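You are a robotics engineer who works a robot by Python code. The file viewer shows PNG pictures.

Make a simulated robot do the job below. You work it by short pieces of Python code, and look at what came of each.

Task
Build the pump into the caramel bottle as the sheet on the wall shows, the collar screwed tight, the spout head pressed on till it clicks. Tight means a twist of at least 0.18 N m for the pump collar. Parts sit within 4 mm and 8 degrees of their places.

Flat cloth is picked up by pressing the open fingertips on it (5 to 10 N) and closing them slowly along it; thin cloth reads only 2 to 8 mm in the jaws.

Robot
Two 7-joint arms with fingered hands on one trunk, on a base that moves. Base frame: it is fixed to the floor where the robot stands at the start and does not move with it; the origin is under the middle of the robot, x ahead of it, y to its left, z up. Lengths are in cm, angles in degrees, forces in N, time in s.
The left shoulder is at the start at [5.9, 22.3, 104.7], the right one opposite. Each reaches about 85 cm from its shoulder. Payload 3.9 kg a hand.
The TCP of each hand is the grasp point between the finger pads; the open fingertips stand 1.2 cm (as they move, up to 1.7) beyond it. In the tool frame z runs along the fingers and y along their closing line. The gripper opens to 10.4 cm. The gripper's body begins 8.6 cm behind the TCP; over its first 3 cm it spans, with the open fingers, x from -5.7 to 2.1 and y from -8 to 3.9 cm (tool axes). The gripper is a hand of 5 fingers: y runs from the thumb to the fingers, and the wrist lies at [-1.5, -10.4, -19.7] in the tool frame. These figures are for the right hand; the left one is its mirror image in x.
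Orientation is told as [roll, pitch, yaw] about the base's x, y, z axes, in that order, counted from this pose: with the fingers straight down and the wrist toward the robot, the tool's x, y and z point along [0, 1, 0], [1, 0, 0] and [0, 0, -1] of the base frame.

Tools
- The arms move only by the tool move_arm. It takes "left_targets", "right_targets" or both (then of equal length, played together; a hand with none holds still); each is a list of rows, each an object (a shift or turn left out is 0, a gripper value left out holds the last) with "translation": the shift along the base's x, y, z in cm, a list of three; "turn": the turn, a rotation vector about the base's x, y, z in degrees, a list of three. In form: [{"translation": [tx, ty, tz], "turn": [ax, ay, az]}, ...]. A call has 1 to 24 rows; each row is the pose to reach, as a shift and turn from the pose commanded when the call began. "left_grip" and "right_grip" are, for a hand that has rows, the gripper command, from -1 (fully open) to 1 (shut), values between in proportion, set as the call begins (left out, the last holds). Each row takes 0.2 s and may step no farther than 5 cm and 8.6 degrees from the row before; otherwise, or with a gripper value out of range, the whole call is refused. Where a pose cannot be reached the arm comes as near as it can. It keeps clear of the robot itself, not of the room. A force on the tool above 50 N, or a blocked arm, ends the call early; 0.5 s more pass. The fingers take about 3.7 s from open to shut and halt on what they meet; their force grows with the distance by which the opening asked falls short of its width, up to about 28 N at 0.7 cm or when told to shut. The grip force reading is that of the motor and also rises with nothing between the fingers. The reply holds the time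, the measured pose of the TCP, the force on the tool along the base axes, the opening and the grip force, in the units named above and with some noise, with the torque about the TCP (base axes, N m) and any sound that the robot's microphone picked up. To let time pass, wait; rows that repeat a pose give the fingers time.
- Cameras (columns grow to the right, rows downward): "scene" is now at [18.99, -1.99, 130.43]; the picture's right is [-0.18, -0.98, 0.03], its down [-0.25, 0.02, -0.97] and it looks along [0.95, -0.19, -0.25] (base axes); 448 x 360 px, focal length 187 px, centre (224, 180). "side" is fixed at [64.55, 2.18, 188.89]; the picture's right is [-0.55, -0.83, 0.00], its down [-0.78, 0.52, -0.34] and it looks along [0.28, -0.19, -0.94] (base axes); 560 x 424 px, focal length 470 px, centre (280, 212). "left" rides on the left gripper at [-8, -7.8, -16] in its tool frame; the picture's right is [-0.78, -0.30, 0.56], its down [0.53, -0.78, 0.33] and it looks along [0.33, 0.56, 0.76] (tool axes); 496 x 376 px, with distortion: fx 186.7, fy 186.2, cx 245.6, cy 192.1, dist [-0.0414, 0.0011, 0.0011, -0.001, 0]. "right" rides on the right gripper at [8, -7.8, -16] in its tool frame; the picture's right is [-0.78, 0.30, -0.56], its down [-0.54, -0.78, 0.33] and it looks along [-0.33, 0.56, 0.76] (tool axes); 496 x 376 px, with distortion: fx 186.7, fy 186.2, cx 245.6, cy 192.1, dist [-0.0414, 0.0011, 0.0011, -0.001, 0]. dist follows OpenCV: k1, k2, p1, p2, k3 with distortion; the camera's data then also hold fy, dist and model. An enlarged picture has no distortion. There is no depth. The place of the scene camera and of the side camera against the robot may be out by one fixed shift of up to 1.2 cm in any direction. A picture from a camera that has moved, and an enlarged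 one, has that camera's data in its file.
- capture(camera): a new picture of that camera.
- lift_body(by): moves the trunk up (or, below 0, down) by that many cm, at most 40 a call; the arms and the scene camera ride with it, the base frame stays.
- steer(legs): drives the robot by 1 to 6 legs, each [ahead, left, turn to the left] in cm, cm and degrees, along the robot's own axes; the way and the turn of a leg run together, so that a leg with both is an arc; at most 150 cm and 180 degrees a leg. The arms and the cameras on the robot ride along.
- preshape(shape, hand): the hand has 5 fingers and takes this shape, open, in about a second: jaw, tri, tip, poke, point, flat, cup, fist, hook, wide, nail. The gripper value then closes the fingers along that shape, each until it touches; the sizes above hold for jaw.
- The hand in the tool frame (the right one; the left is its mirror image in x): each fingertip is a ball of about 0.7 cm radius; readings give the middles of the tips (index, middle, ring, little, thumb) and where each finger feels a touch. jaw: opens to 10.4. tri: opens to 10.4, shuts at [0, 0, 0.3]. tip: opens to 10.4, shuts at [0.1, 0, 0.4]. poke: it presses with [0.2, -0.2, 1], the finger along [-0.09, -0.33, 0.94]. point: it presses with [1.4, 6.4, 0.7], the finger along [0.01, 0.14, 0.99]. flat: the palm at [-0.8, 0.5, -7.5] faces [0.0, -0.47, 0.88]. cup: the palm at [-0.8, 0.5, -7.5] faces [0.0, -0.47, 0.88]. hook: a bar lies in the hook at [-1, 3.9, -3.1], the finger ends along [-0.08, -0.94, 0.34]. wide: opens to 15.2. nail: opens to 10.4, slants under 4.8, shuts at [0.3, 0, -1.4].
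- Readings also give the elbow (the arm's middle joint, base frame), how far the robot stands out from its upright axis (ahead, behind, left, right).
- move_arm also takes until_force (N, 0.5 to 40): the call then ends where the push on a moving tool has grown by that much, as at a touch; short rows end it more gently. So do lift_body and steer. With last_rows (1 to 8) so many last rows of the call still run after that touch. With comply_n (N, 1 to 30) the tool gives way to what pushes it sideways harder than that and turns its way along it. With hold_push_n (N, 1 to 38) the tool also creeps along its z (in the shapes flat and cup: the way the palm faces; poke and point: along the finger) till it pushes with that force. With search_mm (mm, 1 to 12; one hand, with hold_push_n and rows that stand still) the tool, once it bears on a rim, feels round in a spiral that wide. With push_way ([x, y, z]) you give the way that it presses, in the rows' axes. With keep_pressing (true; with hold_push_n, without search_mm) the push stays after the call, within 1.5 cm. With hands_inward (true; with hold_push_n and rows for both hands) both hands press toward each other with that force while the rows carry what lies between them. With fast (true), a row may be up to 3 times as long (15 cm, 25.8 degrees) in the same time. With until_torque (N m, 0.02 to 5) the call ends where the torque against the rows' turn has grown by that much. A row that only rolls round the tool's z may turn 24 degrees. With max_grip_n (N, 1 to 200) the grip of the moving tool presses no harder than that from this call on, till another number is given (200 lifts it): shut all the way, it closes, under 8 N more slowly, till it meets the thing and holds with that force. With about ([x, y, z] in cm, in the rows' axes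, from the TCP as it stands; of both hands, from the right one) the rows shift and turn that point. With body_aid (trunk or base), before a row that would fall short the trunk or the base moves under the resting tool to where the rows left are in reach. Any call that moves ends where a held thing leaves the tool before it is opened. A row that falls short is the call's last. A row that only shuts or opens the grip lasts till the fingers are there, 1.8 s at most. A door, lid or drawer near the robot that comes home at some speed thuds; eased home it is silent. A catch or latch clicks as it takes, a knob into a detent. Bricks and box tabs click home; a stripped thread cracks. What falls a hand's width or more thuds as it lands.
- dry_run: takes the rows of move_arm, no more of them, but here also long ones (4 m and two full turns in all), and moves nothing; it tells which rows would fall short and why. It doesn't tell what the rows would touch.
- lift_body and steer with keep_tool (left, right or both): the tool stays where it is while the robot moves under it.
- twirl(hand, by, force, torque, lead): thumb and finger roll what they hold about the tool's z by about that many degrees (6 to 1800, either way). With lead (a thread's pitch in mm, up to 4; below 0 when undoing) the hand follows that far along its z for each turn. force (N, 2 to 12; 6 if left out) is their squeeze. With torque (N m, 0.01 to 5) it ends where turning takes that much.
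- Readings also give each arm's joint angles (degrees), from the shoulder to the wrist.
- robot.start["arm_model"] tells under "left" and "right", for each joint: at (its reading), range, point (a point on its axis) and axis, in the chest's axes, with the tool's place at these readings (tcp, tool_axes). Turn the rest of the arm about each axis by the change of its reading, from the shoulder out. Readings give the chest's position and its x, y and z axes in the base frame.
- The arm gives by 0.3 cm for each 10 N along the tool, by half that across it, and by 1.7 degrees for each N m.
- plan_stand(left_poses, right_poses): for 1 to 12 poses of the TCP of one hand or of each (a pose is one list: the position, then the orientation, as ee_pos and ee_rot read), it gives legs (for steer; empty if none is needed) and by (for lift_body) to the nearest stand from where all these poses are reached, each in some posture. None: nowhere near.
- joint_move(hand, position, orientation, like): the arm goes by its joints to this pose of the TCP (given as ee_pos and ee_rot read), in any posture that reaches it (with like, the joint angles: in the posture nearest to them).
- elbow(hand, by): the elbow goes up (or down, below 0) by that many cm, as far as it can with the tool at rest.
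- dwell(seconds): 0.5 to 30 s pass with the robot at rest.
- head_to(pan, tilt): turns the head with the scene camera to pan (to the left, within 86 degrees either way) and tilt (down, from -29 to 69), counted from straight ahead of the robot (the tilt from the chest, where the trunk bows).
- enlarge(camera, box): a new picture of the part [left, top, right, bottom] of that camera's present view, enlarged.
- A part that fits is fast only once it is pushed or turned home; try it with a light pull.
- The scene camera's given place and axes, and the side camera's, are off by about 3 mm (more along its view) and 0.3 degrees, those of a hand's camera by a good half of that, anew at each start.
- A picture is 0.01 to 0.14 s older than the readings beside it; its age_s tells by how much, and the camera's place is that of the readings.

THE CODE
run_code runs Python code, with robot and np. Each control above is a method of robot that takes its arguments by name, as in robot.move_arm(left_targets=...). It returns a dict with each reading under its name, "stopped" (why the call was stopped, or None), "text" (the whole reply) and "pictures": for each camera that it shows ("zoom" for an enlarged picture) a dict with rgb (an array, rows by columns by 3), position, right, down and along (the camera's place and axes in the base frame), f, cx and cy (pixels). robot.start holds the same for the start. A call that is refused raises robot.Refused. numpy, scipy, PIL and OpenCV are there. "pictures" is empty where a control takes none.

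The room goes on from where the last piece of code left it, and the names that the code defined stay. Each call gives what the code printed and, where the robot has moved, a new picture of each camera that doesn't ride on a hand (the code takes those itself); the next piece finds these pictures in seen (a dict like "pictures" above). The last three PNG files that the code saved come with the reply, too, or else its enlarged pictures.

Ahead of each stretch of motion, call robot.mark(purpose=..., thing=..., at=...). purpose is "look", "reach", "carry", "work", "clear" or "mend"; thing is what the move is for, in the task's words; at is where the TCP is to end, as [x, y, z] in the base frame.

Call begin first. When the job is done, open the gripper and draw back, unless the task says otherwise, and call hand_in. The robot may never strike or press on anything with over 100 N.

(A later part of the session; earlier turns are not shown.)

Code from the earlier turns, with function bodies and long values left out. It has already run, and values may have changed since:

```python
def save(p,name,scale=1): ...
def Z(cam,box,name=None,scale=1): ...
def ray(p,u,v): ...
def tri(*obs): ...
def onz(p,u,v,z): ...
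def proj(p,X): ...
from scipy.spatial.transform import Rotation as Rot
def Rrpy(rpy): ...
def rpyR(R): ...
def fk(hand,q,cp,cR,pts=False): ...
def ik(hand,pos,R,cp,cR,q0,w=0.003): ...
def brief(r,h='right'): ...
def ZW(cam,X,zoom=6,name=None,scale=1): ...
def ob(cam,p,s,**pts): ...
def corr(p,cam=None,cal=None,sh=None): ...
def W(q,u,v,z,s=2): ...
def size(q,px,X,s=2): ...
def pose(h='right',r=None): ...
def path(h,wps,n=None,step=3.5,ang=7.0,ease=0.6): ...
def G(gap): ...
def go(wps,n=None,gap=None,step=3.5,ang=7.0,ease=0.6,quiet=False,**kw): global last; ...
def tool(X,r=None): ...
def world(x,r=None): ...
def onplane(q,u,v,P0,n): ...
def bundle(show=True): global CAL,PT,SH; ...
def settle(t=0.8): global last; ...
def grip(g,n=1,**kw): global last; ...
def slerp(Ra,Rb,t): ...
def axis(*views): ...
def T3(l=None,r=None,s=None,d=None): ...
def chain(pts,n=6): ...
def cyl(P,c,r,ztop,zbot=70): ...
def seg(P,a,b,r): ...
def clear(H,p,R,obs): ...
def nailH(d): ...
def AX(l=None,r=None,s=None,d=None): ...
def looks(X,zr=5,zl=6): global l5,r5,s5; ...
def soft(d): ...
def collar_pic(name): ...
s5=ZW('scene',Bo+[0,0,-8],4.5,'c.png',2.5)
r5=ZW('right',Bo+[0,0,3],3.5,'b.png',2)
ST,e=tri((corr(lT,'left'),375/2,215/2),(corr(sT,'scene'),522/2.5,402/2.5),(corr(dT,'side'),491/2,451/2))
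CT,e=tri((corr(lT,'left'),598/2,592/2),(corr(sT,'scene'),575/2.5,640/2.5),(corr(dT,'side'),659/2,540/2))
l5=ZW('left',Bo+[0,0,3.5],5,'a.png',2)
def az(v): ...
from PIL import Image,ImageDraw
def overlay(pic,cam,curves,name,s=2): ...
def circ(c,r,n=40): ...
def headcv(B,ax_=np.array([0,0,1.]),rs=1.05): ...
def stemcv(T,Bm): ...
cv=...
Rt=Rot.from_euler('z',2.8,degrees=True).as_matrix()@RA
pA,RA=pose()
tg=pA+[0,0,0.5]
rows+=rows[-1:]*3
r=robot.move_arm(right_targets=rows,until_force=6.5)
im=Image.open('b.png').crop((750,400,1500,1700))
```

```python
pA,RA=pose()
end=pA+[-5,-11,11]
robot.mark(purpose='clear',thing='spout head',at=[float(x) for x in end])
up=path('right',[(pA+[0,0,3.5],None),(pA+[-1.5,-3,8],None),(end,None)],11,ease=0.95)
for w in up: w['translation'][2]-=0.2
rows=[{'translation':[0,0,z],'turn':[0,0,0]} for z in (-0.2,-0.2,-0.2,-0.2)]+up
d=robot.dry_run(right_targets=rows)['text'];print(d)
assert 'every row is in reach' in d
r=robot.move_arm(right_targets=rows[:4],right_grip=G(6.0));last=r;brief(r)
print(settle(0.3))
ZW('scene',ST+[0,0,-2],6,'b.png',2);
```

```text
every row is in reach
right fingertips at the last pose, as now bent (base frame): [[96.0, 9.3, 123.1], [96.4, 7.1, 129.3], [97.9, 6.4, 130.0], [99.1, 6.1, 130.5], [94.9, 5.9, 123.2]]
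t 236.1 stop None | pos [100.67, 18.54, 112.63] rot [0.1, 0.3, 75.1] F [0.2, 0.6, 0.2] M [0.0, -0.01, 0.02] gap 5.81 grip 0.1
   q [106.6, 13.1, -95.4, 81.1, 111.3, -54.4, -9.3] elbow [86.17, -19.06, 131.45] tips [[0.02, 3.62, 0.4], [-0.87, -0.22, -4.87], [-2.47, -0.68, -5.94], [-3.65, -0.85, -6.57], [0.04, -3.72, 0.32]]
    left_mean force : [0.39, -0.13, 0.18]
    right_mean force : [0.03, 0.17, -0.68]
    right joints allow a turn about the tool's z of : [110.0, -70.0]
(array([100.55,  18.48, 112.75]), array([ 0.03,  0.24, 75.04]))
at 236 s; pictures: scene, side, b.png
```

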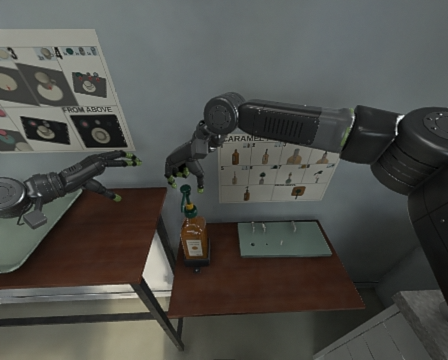

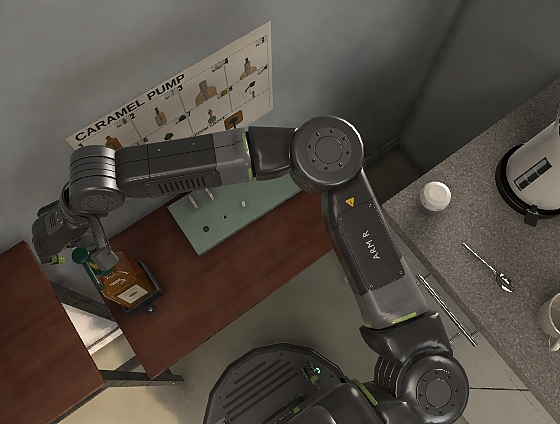

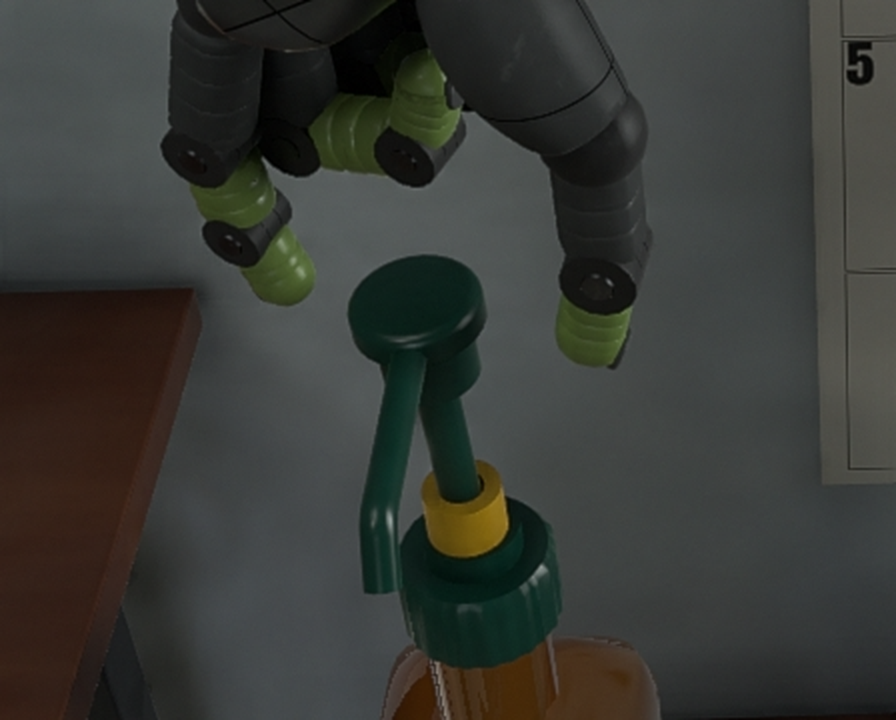

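```python
looks(ST+[0,0,-3.5],4.5,3.5)
overlay(r5,'right',cv,'a.png');overlay(s5,'scene',cv,'b.png',5);overlay(l5,'left',cv,'c.png')
im=Image.open('b.png').crop((750,400,1500,1700));im.save('b.png')
```

```text
at 236 s; pictures: a.png, c.png, b.png
```

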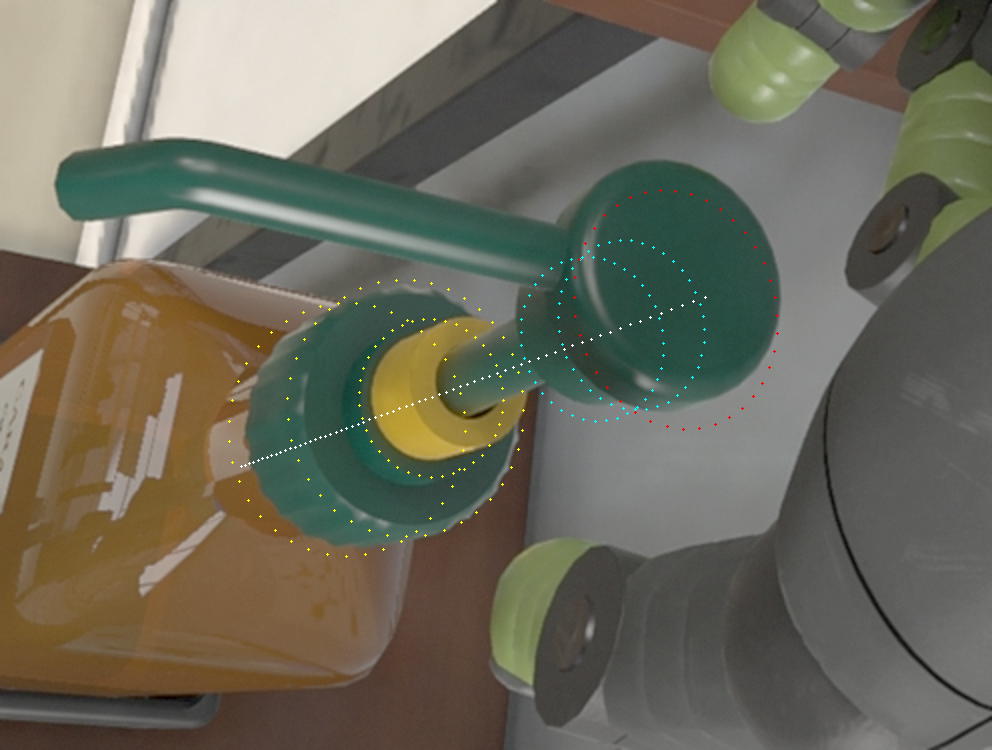

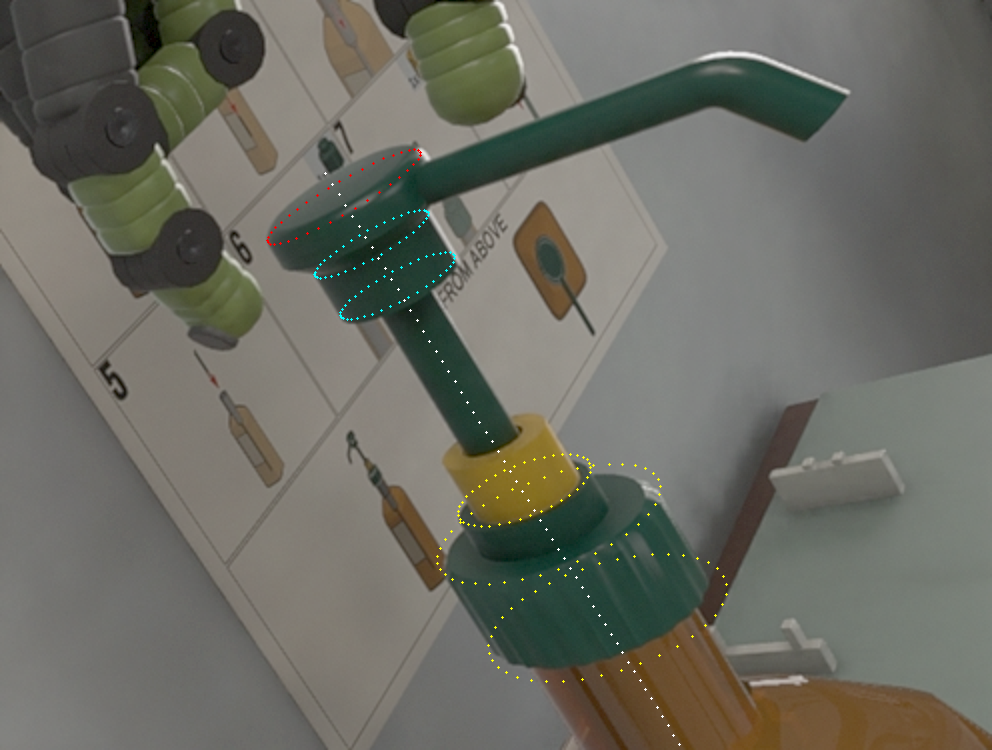

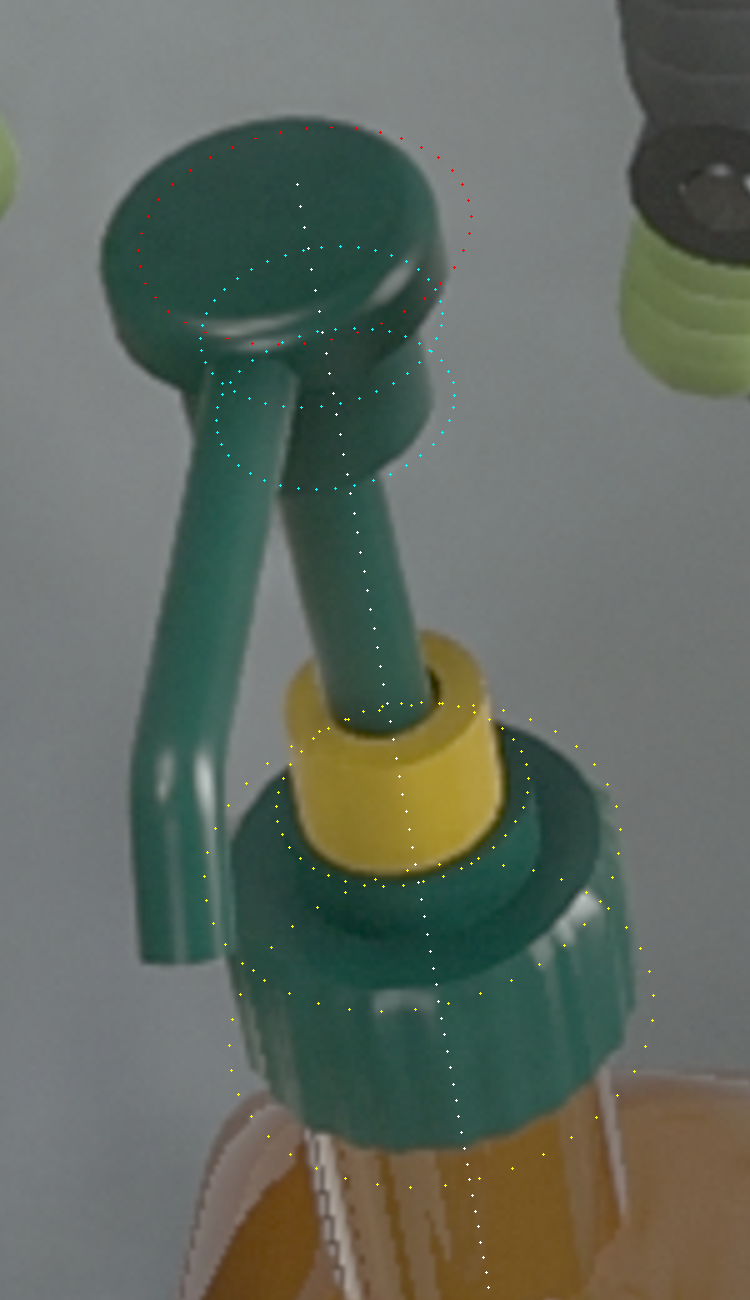

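```python
import cv2
def rect(pic,cam,z0,z1,w=3.0,res=60):
    q=corr(pic,cam);d=np.r_[CT[:2]-q['position'][:2],0];d/=np.linalg.norm(d);e=np.array([d[1],-d[0],0])
    S,Zs=np.meshgrid(np.arange(-w,w,1/res),np.arange(z1,z0,-1/res))
    X=np.stack([CT[0]+S*e[0],CT[1]+S*e[1],Zs],-1)-q['position']
    u=q['cx']+q['f']*(X@q['right'])/(X@q['along'])-.5;v=q['cy']+q['f']*(X@q['down'])/(X@q['along'])-.5
    im=cv2.remap(pic['rgb'],u.astype(np.float32),v.astype(np.float32),cv2.INTER_CUBIC)
    im=(255*(im/255.)**0.55).astype(np.uint8);im[::4,int(w*res)]=[255,255,255]
    return im,e
lA=ZW('left',[100.8,18.5,105.5],2.6,None,1);sA=ZW('scene',[100.8,18.5,105.5],6,None,1);rA=ZW('right',[100.8,18.5,107],4,None,1)
ims=[rect(p_,c_,98,114) for p_,c_ in((sA,'scene'),(lA,'left'),(rA,'right'))]
for i_,e_ in ims: print(e_)
Image.fromarray(np.hstack([i_ for i_,e_ in ims])).save('a.png')
```

```text
[ 0.27 -0.96  0.  ]
[-0.85 -0.53  0.  ]
[ 0.5  -0.87  0.  ]
at 236 s; pictures: a.png
```

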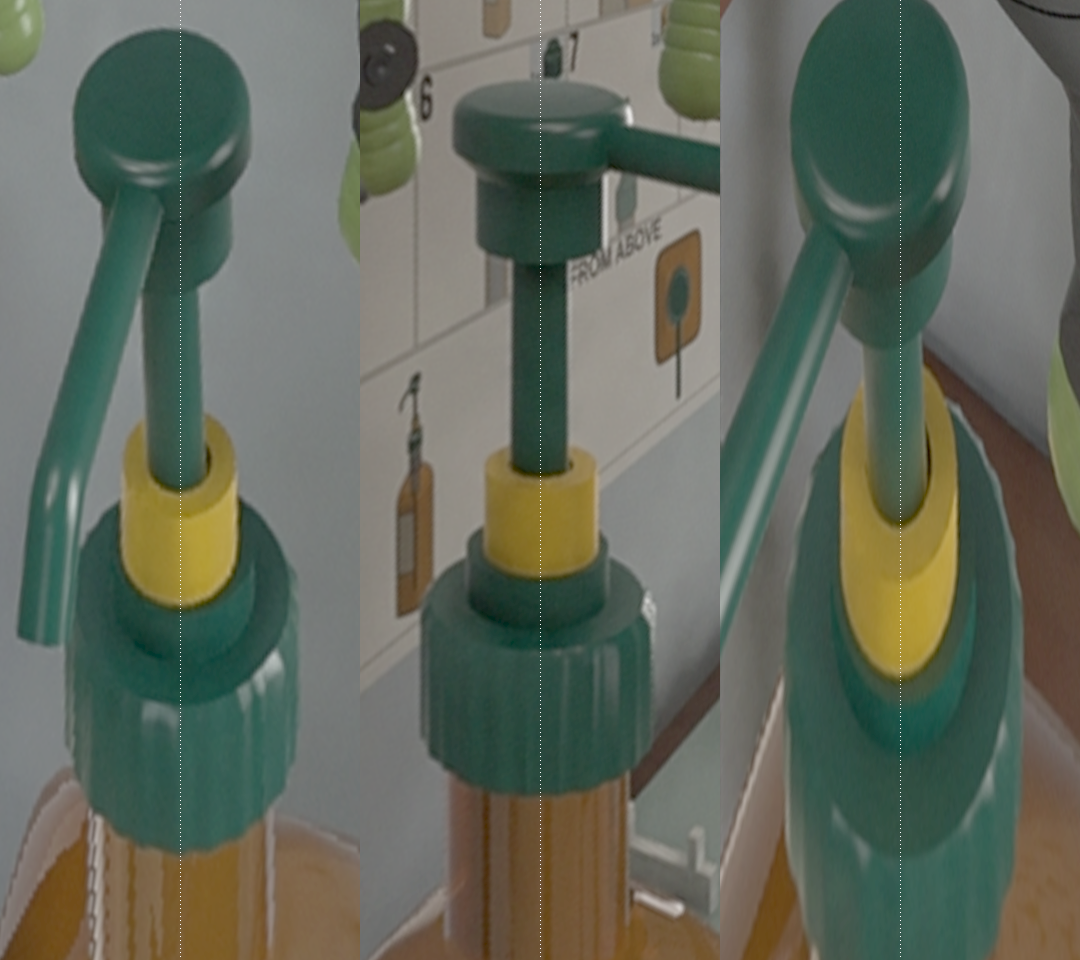

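```python
pA,RA=pose()
end=pA+[-5,-11,11]
robot.mark(purpose='clear',thing='spout head',at=[float(x) for x in end])
r=go([(pA+[0,0,3.5],None),(pA+[-1.5,-3,8],None),(end,None)],n=11,ease=0.95,right_grip=-1)
print(settle(1.0))
lA=ZW('left',[100.8,18.5,105.5],2.6,None,1);sA=ZW('scene',[100.8,18.5,105.5],6,None,1);dA=ZW('side',[100.8,18.5,105.5],6,None,1)
ims=[rect(p_,c_,98,114) for p_,c_ in((sA,'scene'),(lA,'left'),(dA,'side'))]
for i_,e_ in ims: print(e_)
Image.fromarray(np.hstack([i_ for i_,e_ in ims])).save('a.png')
dB=ZW('side',[99,18.5,100],4.5,None,1);overlay(dB,'side',[],'b.png',2)
sB=ZW('scene',[99,18.5,97],3.6,None,1);overlay(sB,'scene',[],'c.png',2.5)
```

```text
t 238.8 stop None | pos [95.57, 7.43, 123.62] rot [0.0, 0.3, 75.1] F [0.9, 0.1, 0.5] M [0.01, -0.03, 0.01] gap 9.18 grip 0.2
   q [117.4, 31.2, -88.8, 94.1, 120.2, -66.6, -9.5] elbow [80.69, -29.17, 135.73] tips [[0.01, 5.8, 0.26], [-0.9, -0.31, -4.8], [-2.49, -0.8, -5.45], [-3.55, -0.86, -6.2], [-0.02, -5.87, 0.13]]
    right joints allow a turn about the tool's z of : [180.0, -80.0]
(array([ 95.45,   7.55, 123.66]), array([ 0.07,  0.14, 75.17]))
[ 0.27 -0.96  0.  ]
[-0.85 -0.53  0.  ]
[ 0.43 -0.9   0.  ]
at 242 s; pictures: scene, side, a.png, b.png, c.png
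```

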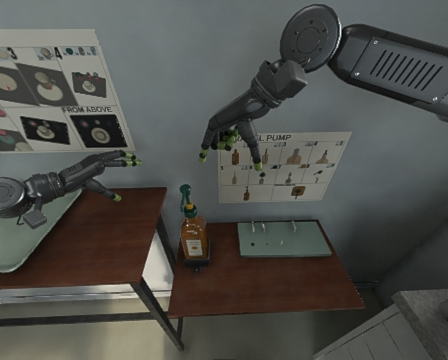

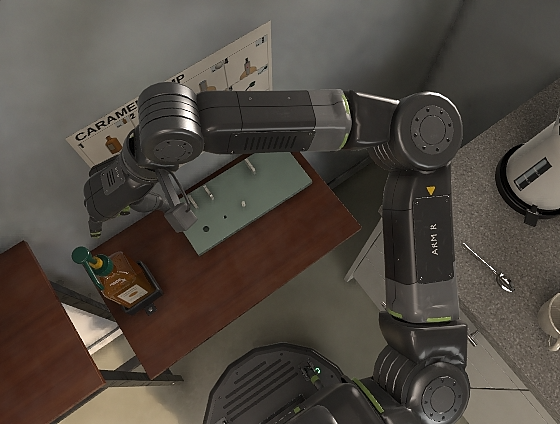

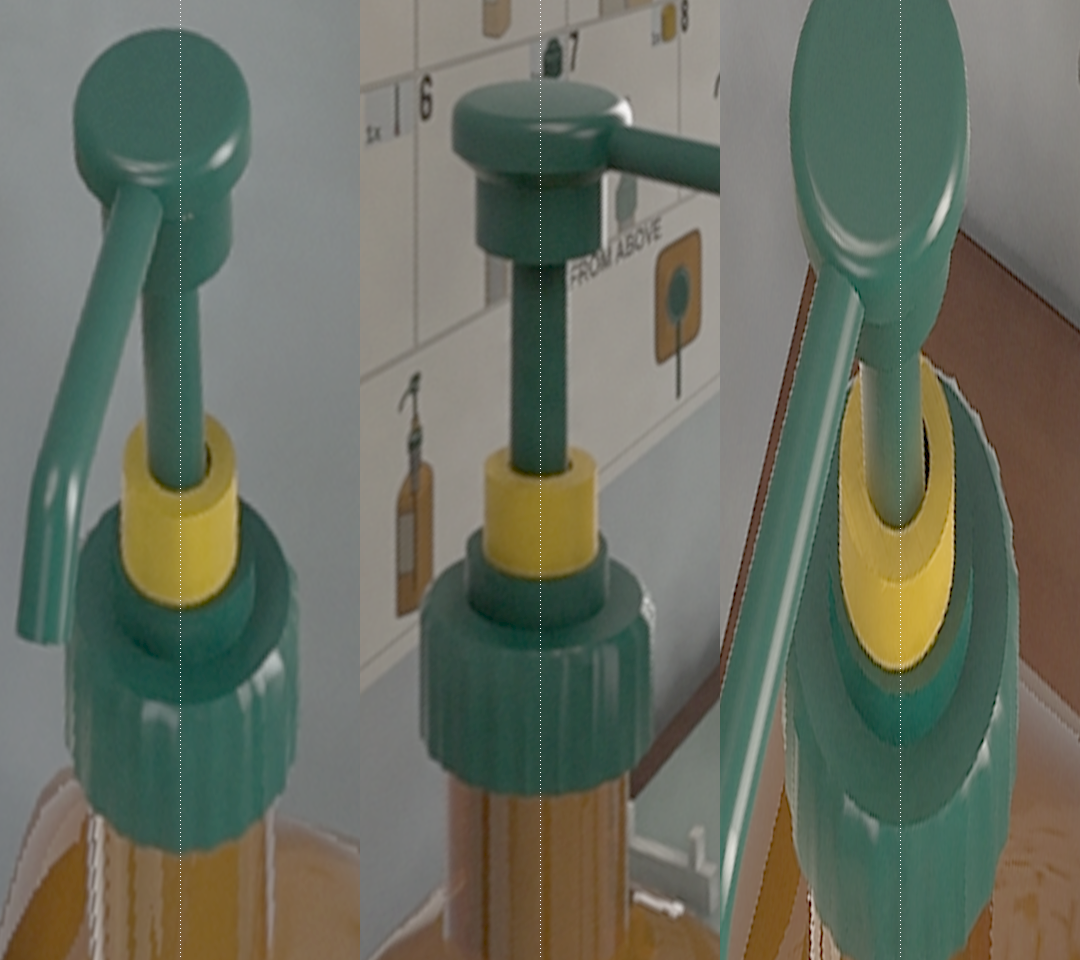

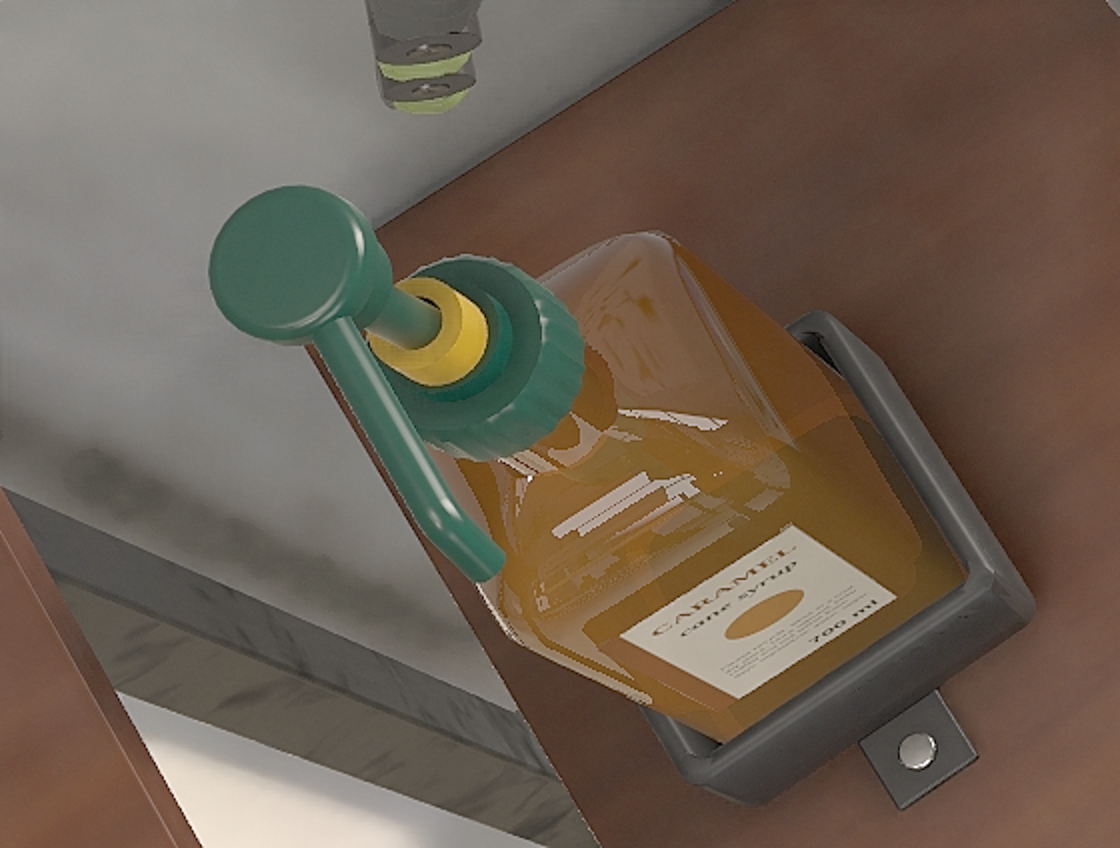

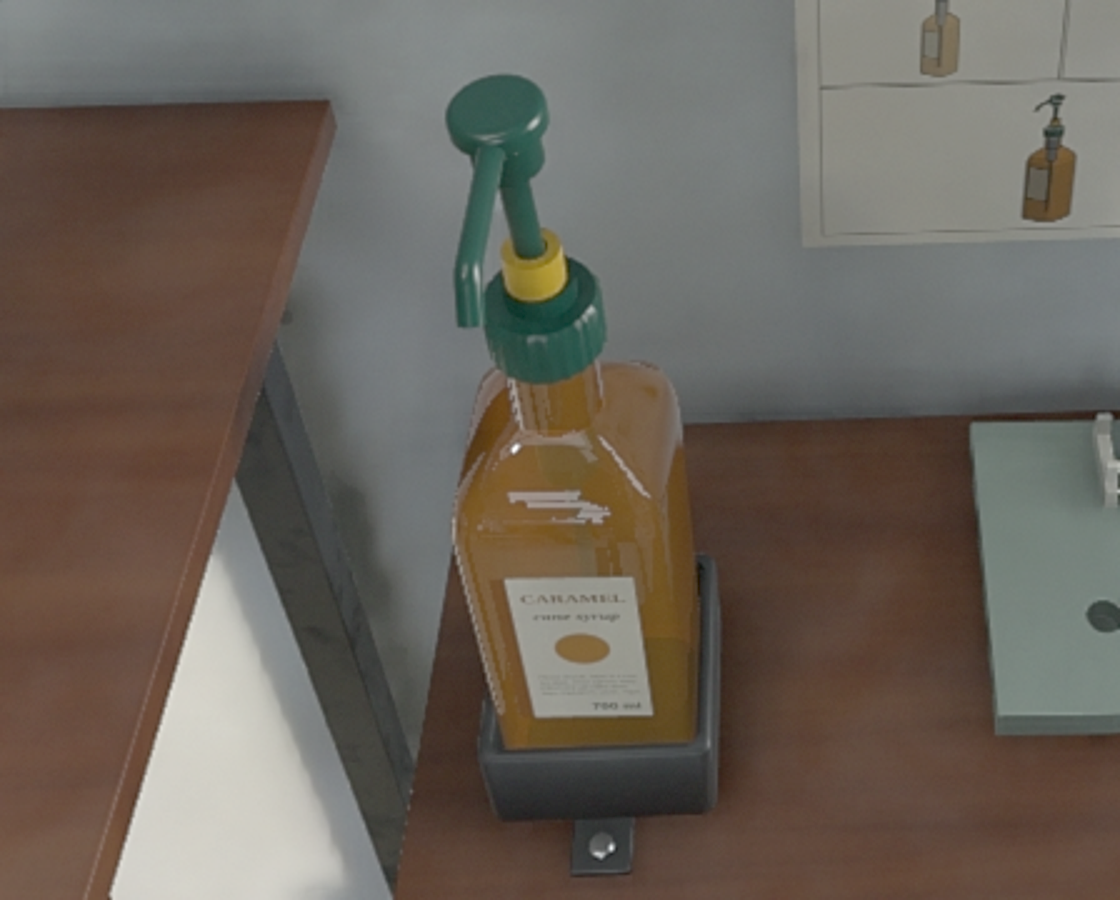

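```python
qs,qd=corr(sB,'scene'),corr(dB,'side')
def TT(s,d):
    X,e=tri((qs,s[0]/2.5,s[1]/2.5),(qd,d[0]/2,d[1]/2));print(X,e);return X
La=TT((504,579),(620,635));Lb=TT((633,577),(792,525));Lc=TT((535,717),(740,699));Ld=TT((652,715),(896,598))
top=TT((497,109),(284,260));nose=TT((468,325),(493,575))
print('label normal',az(La-Lb)+90,az(Lc-Ld)+90,'spout',az(nose-top)%360,'head top off axis',top[:2]-CT[:2],np.hypot(*(top[:2]-CT[:2])))
q=corr(sB,'scene');o,d=ray(q,1050/2.5,150/2.5);X=o+d*(117.5-o[0])/d[0];print(X)
f1=ZW('right',X+[0,0,1.5],6,None,1);overlay(f1,'right',[],'a.png',2.4)
f2=ZW('scene',X+[0,-8,9],3,None,1);overlay(f2,'scene',[],'b.png',2.5)
```

```text
[96.95 20.37 94.04] [0.01 0.01]
[97.06 15.96 94.02] [0.01 0.01]
[96.89 20.38 85.11] [0.01 0.01]
[97.   15.99 85.1 ] [0.02 0.02]
[100.7   18.82 112.26] [0.05 0.05]
[ 93.73  18.56 110.71] [0.02 0.02]
label normal 181.42885014827706 181.43535699911263 spout 182.13629824812566 head top off axis [-0.09  0.32] 0.3324154027718944
[117.5   -0.11  95.16]
at 244 s; pictures: a.png, b.png
```

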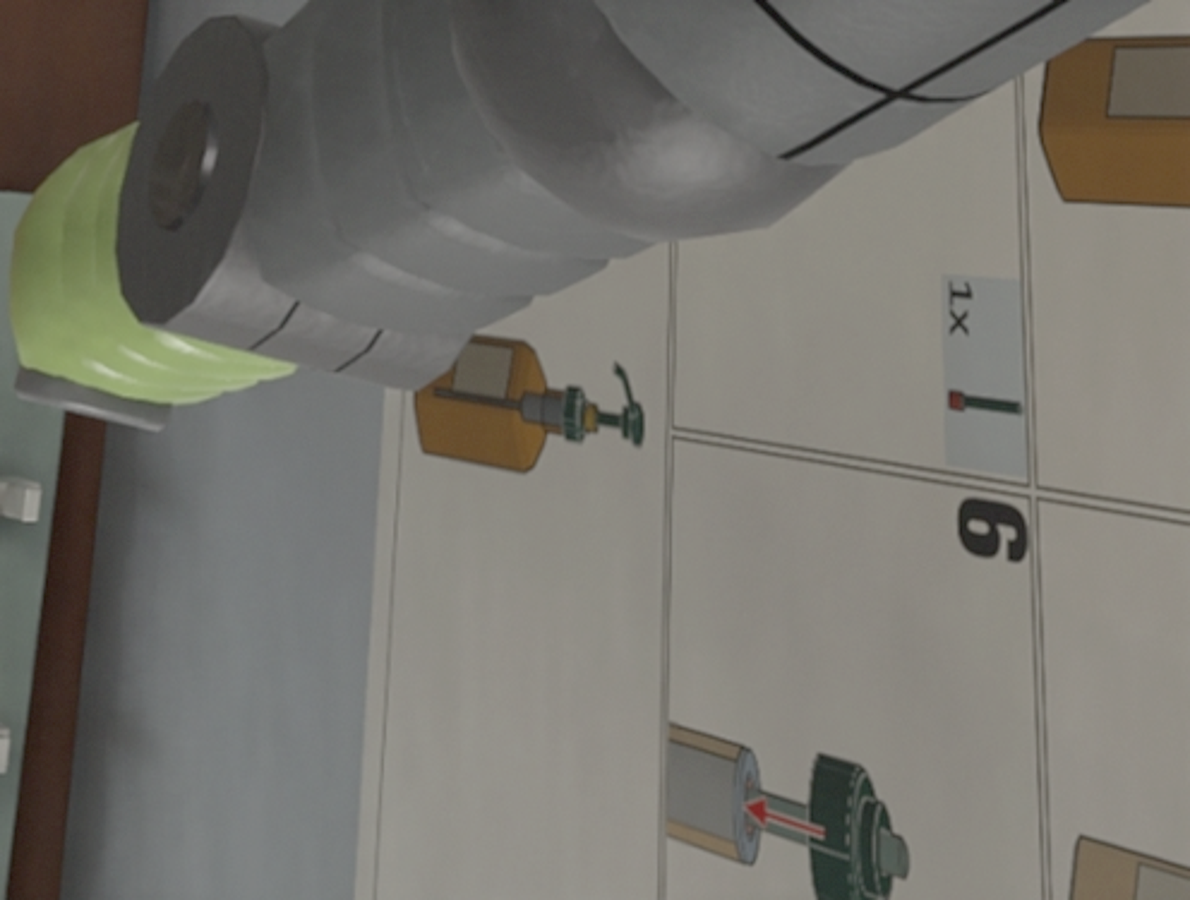

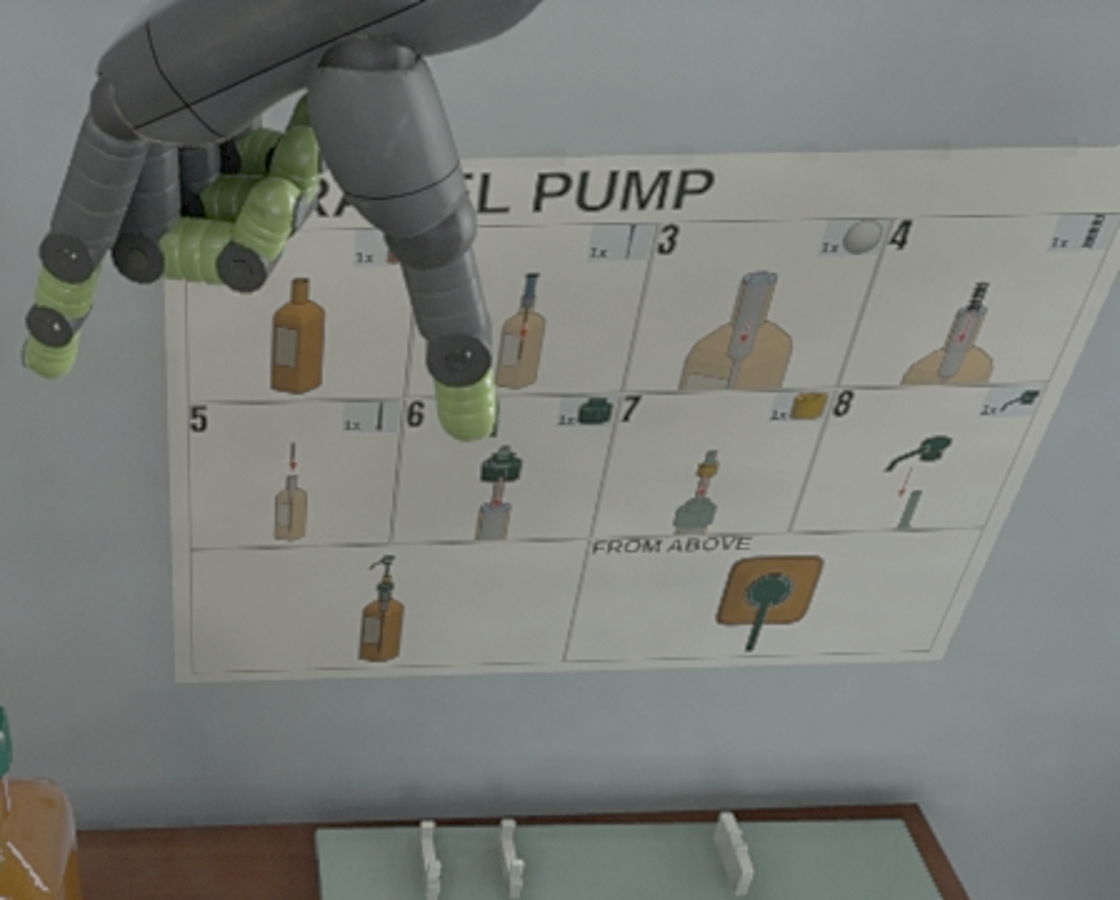

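Request:
hand_in()

```text
Handed in.
```

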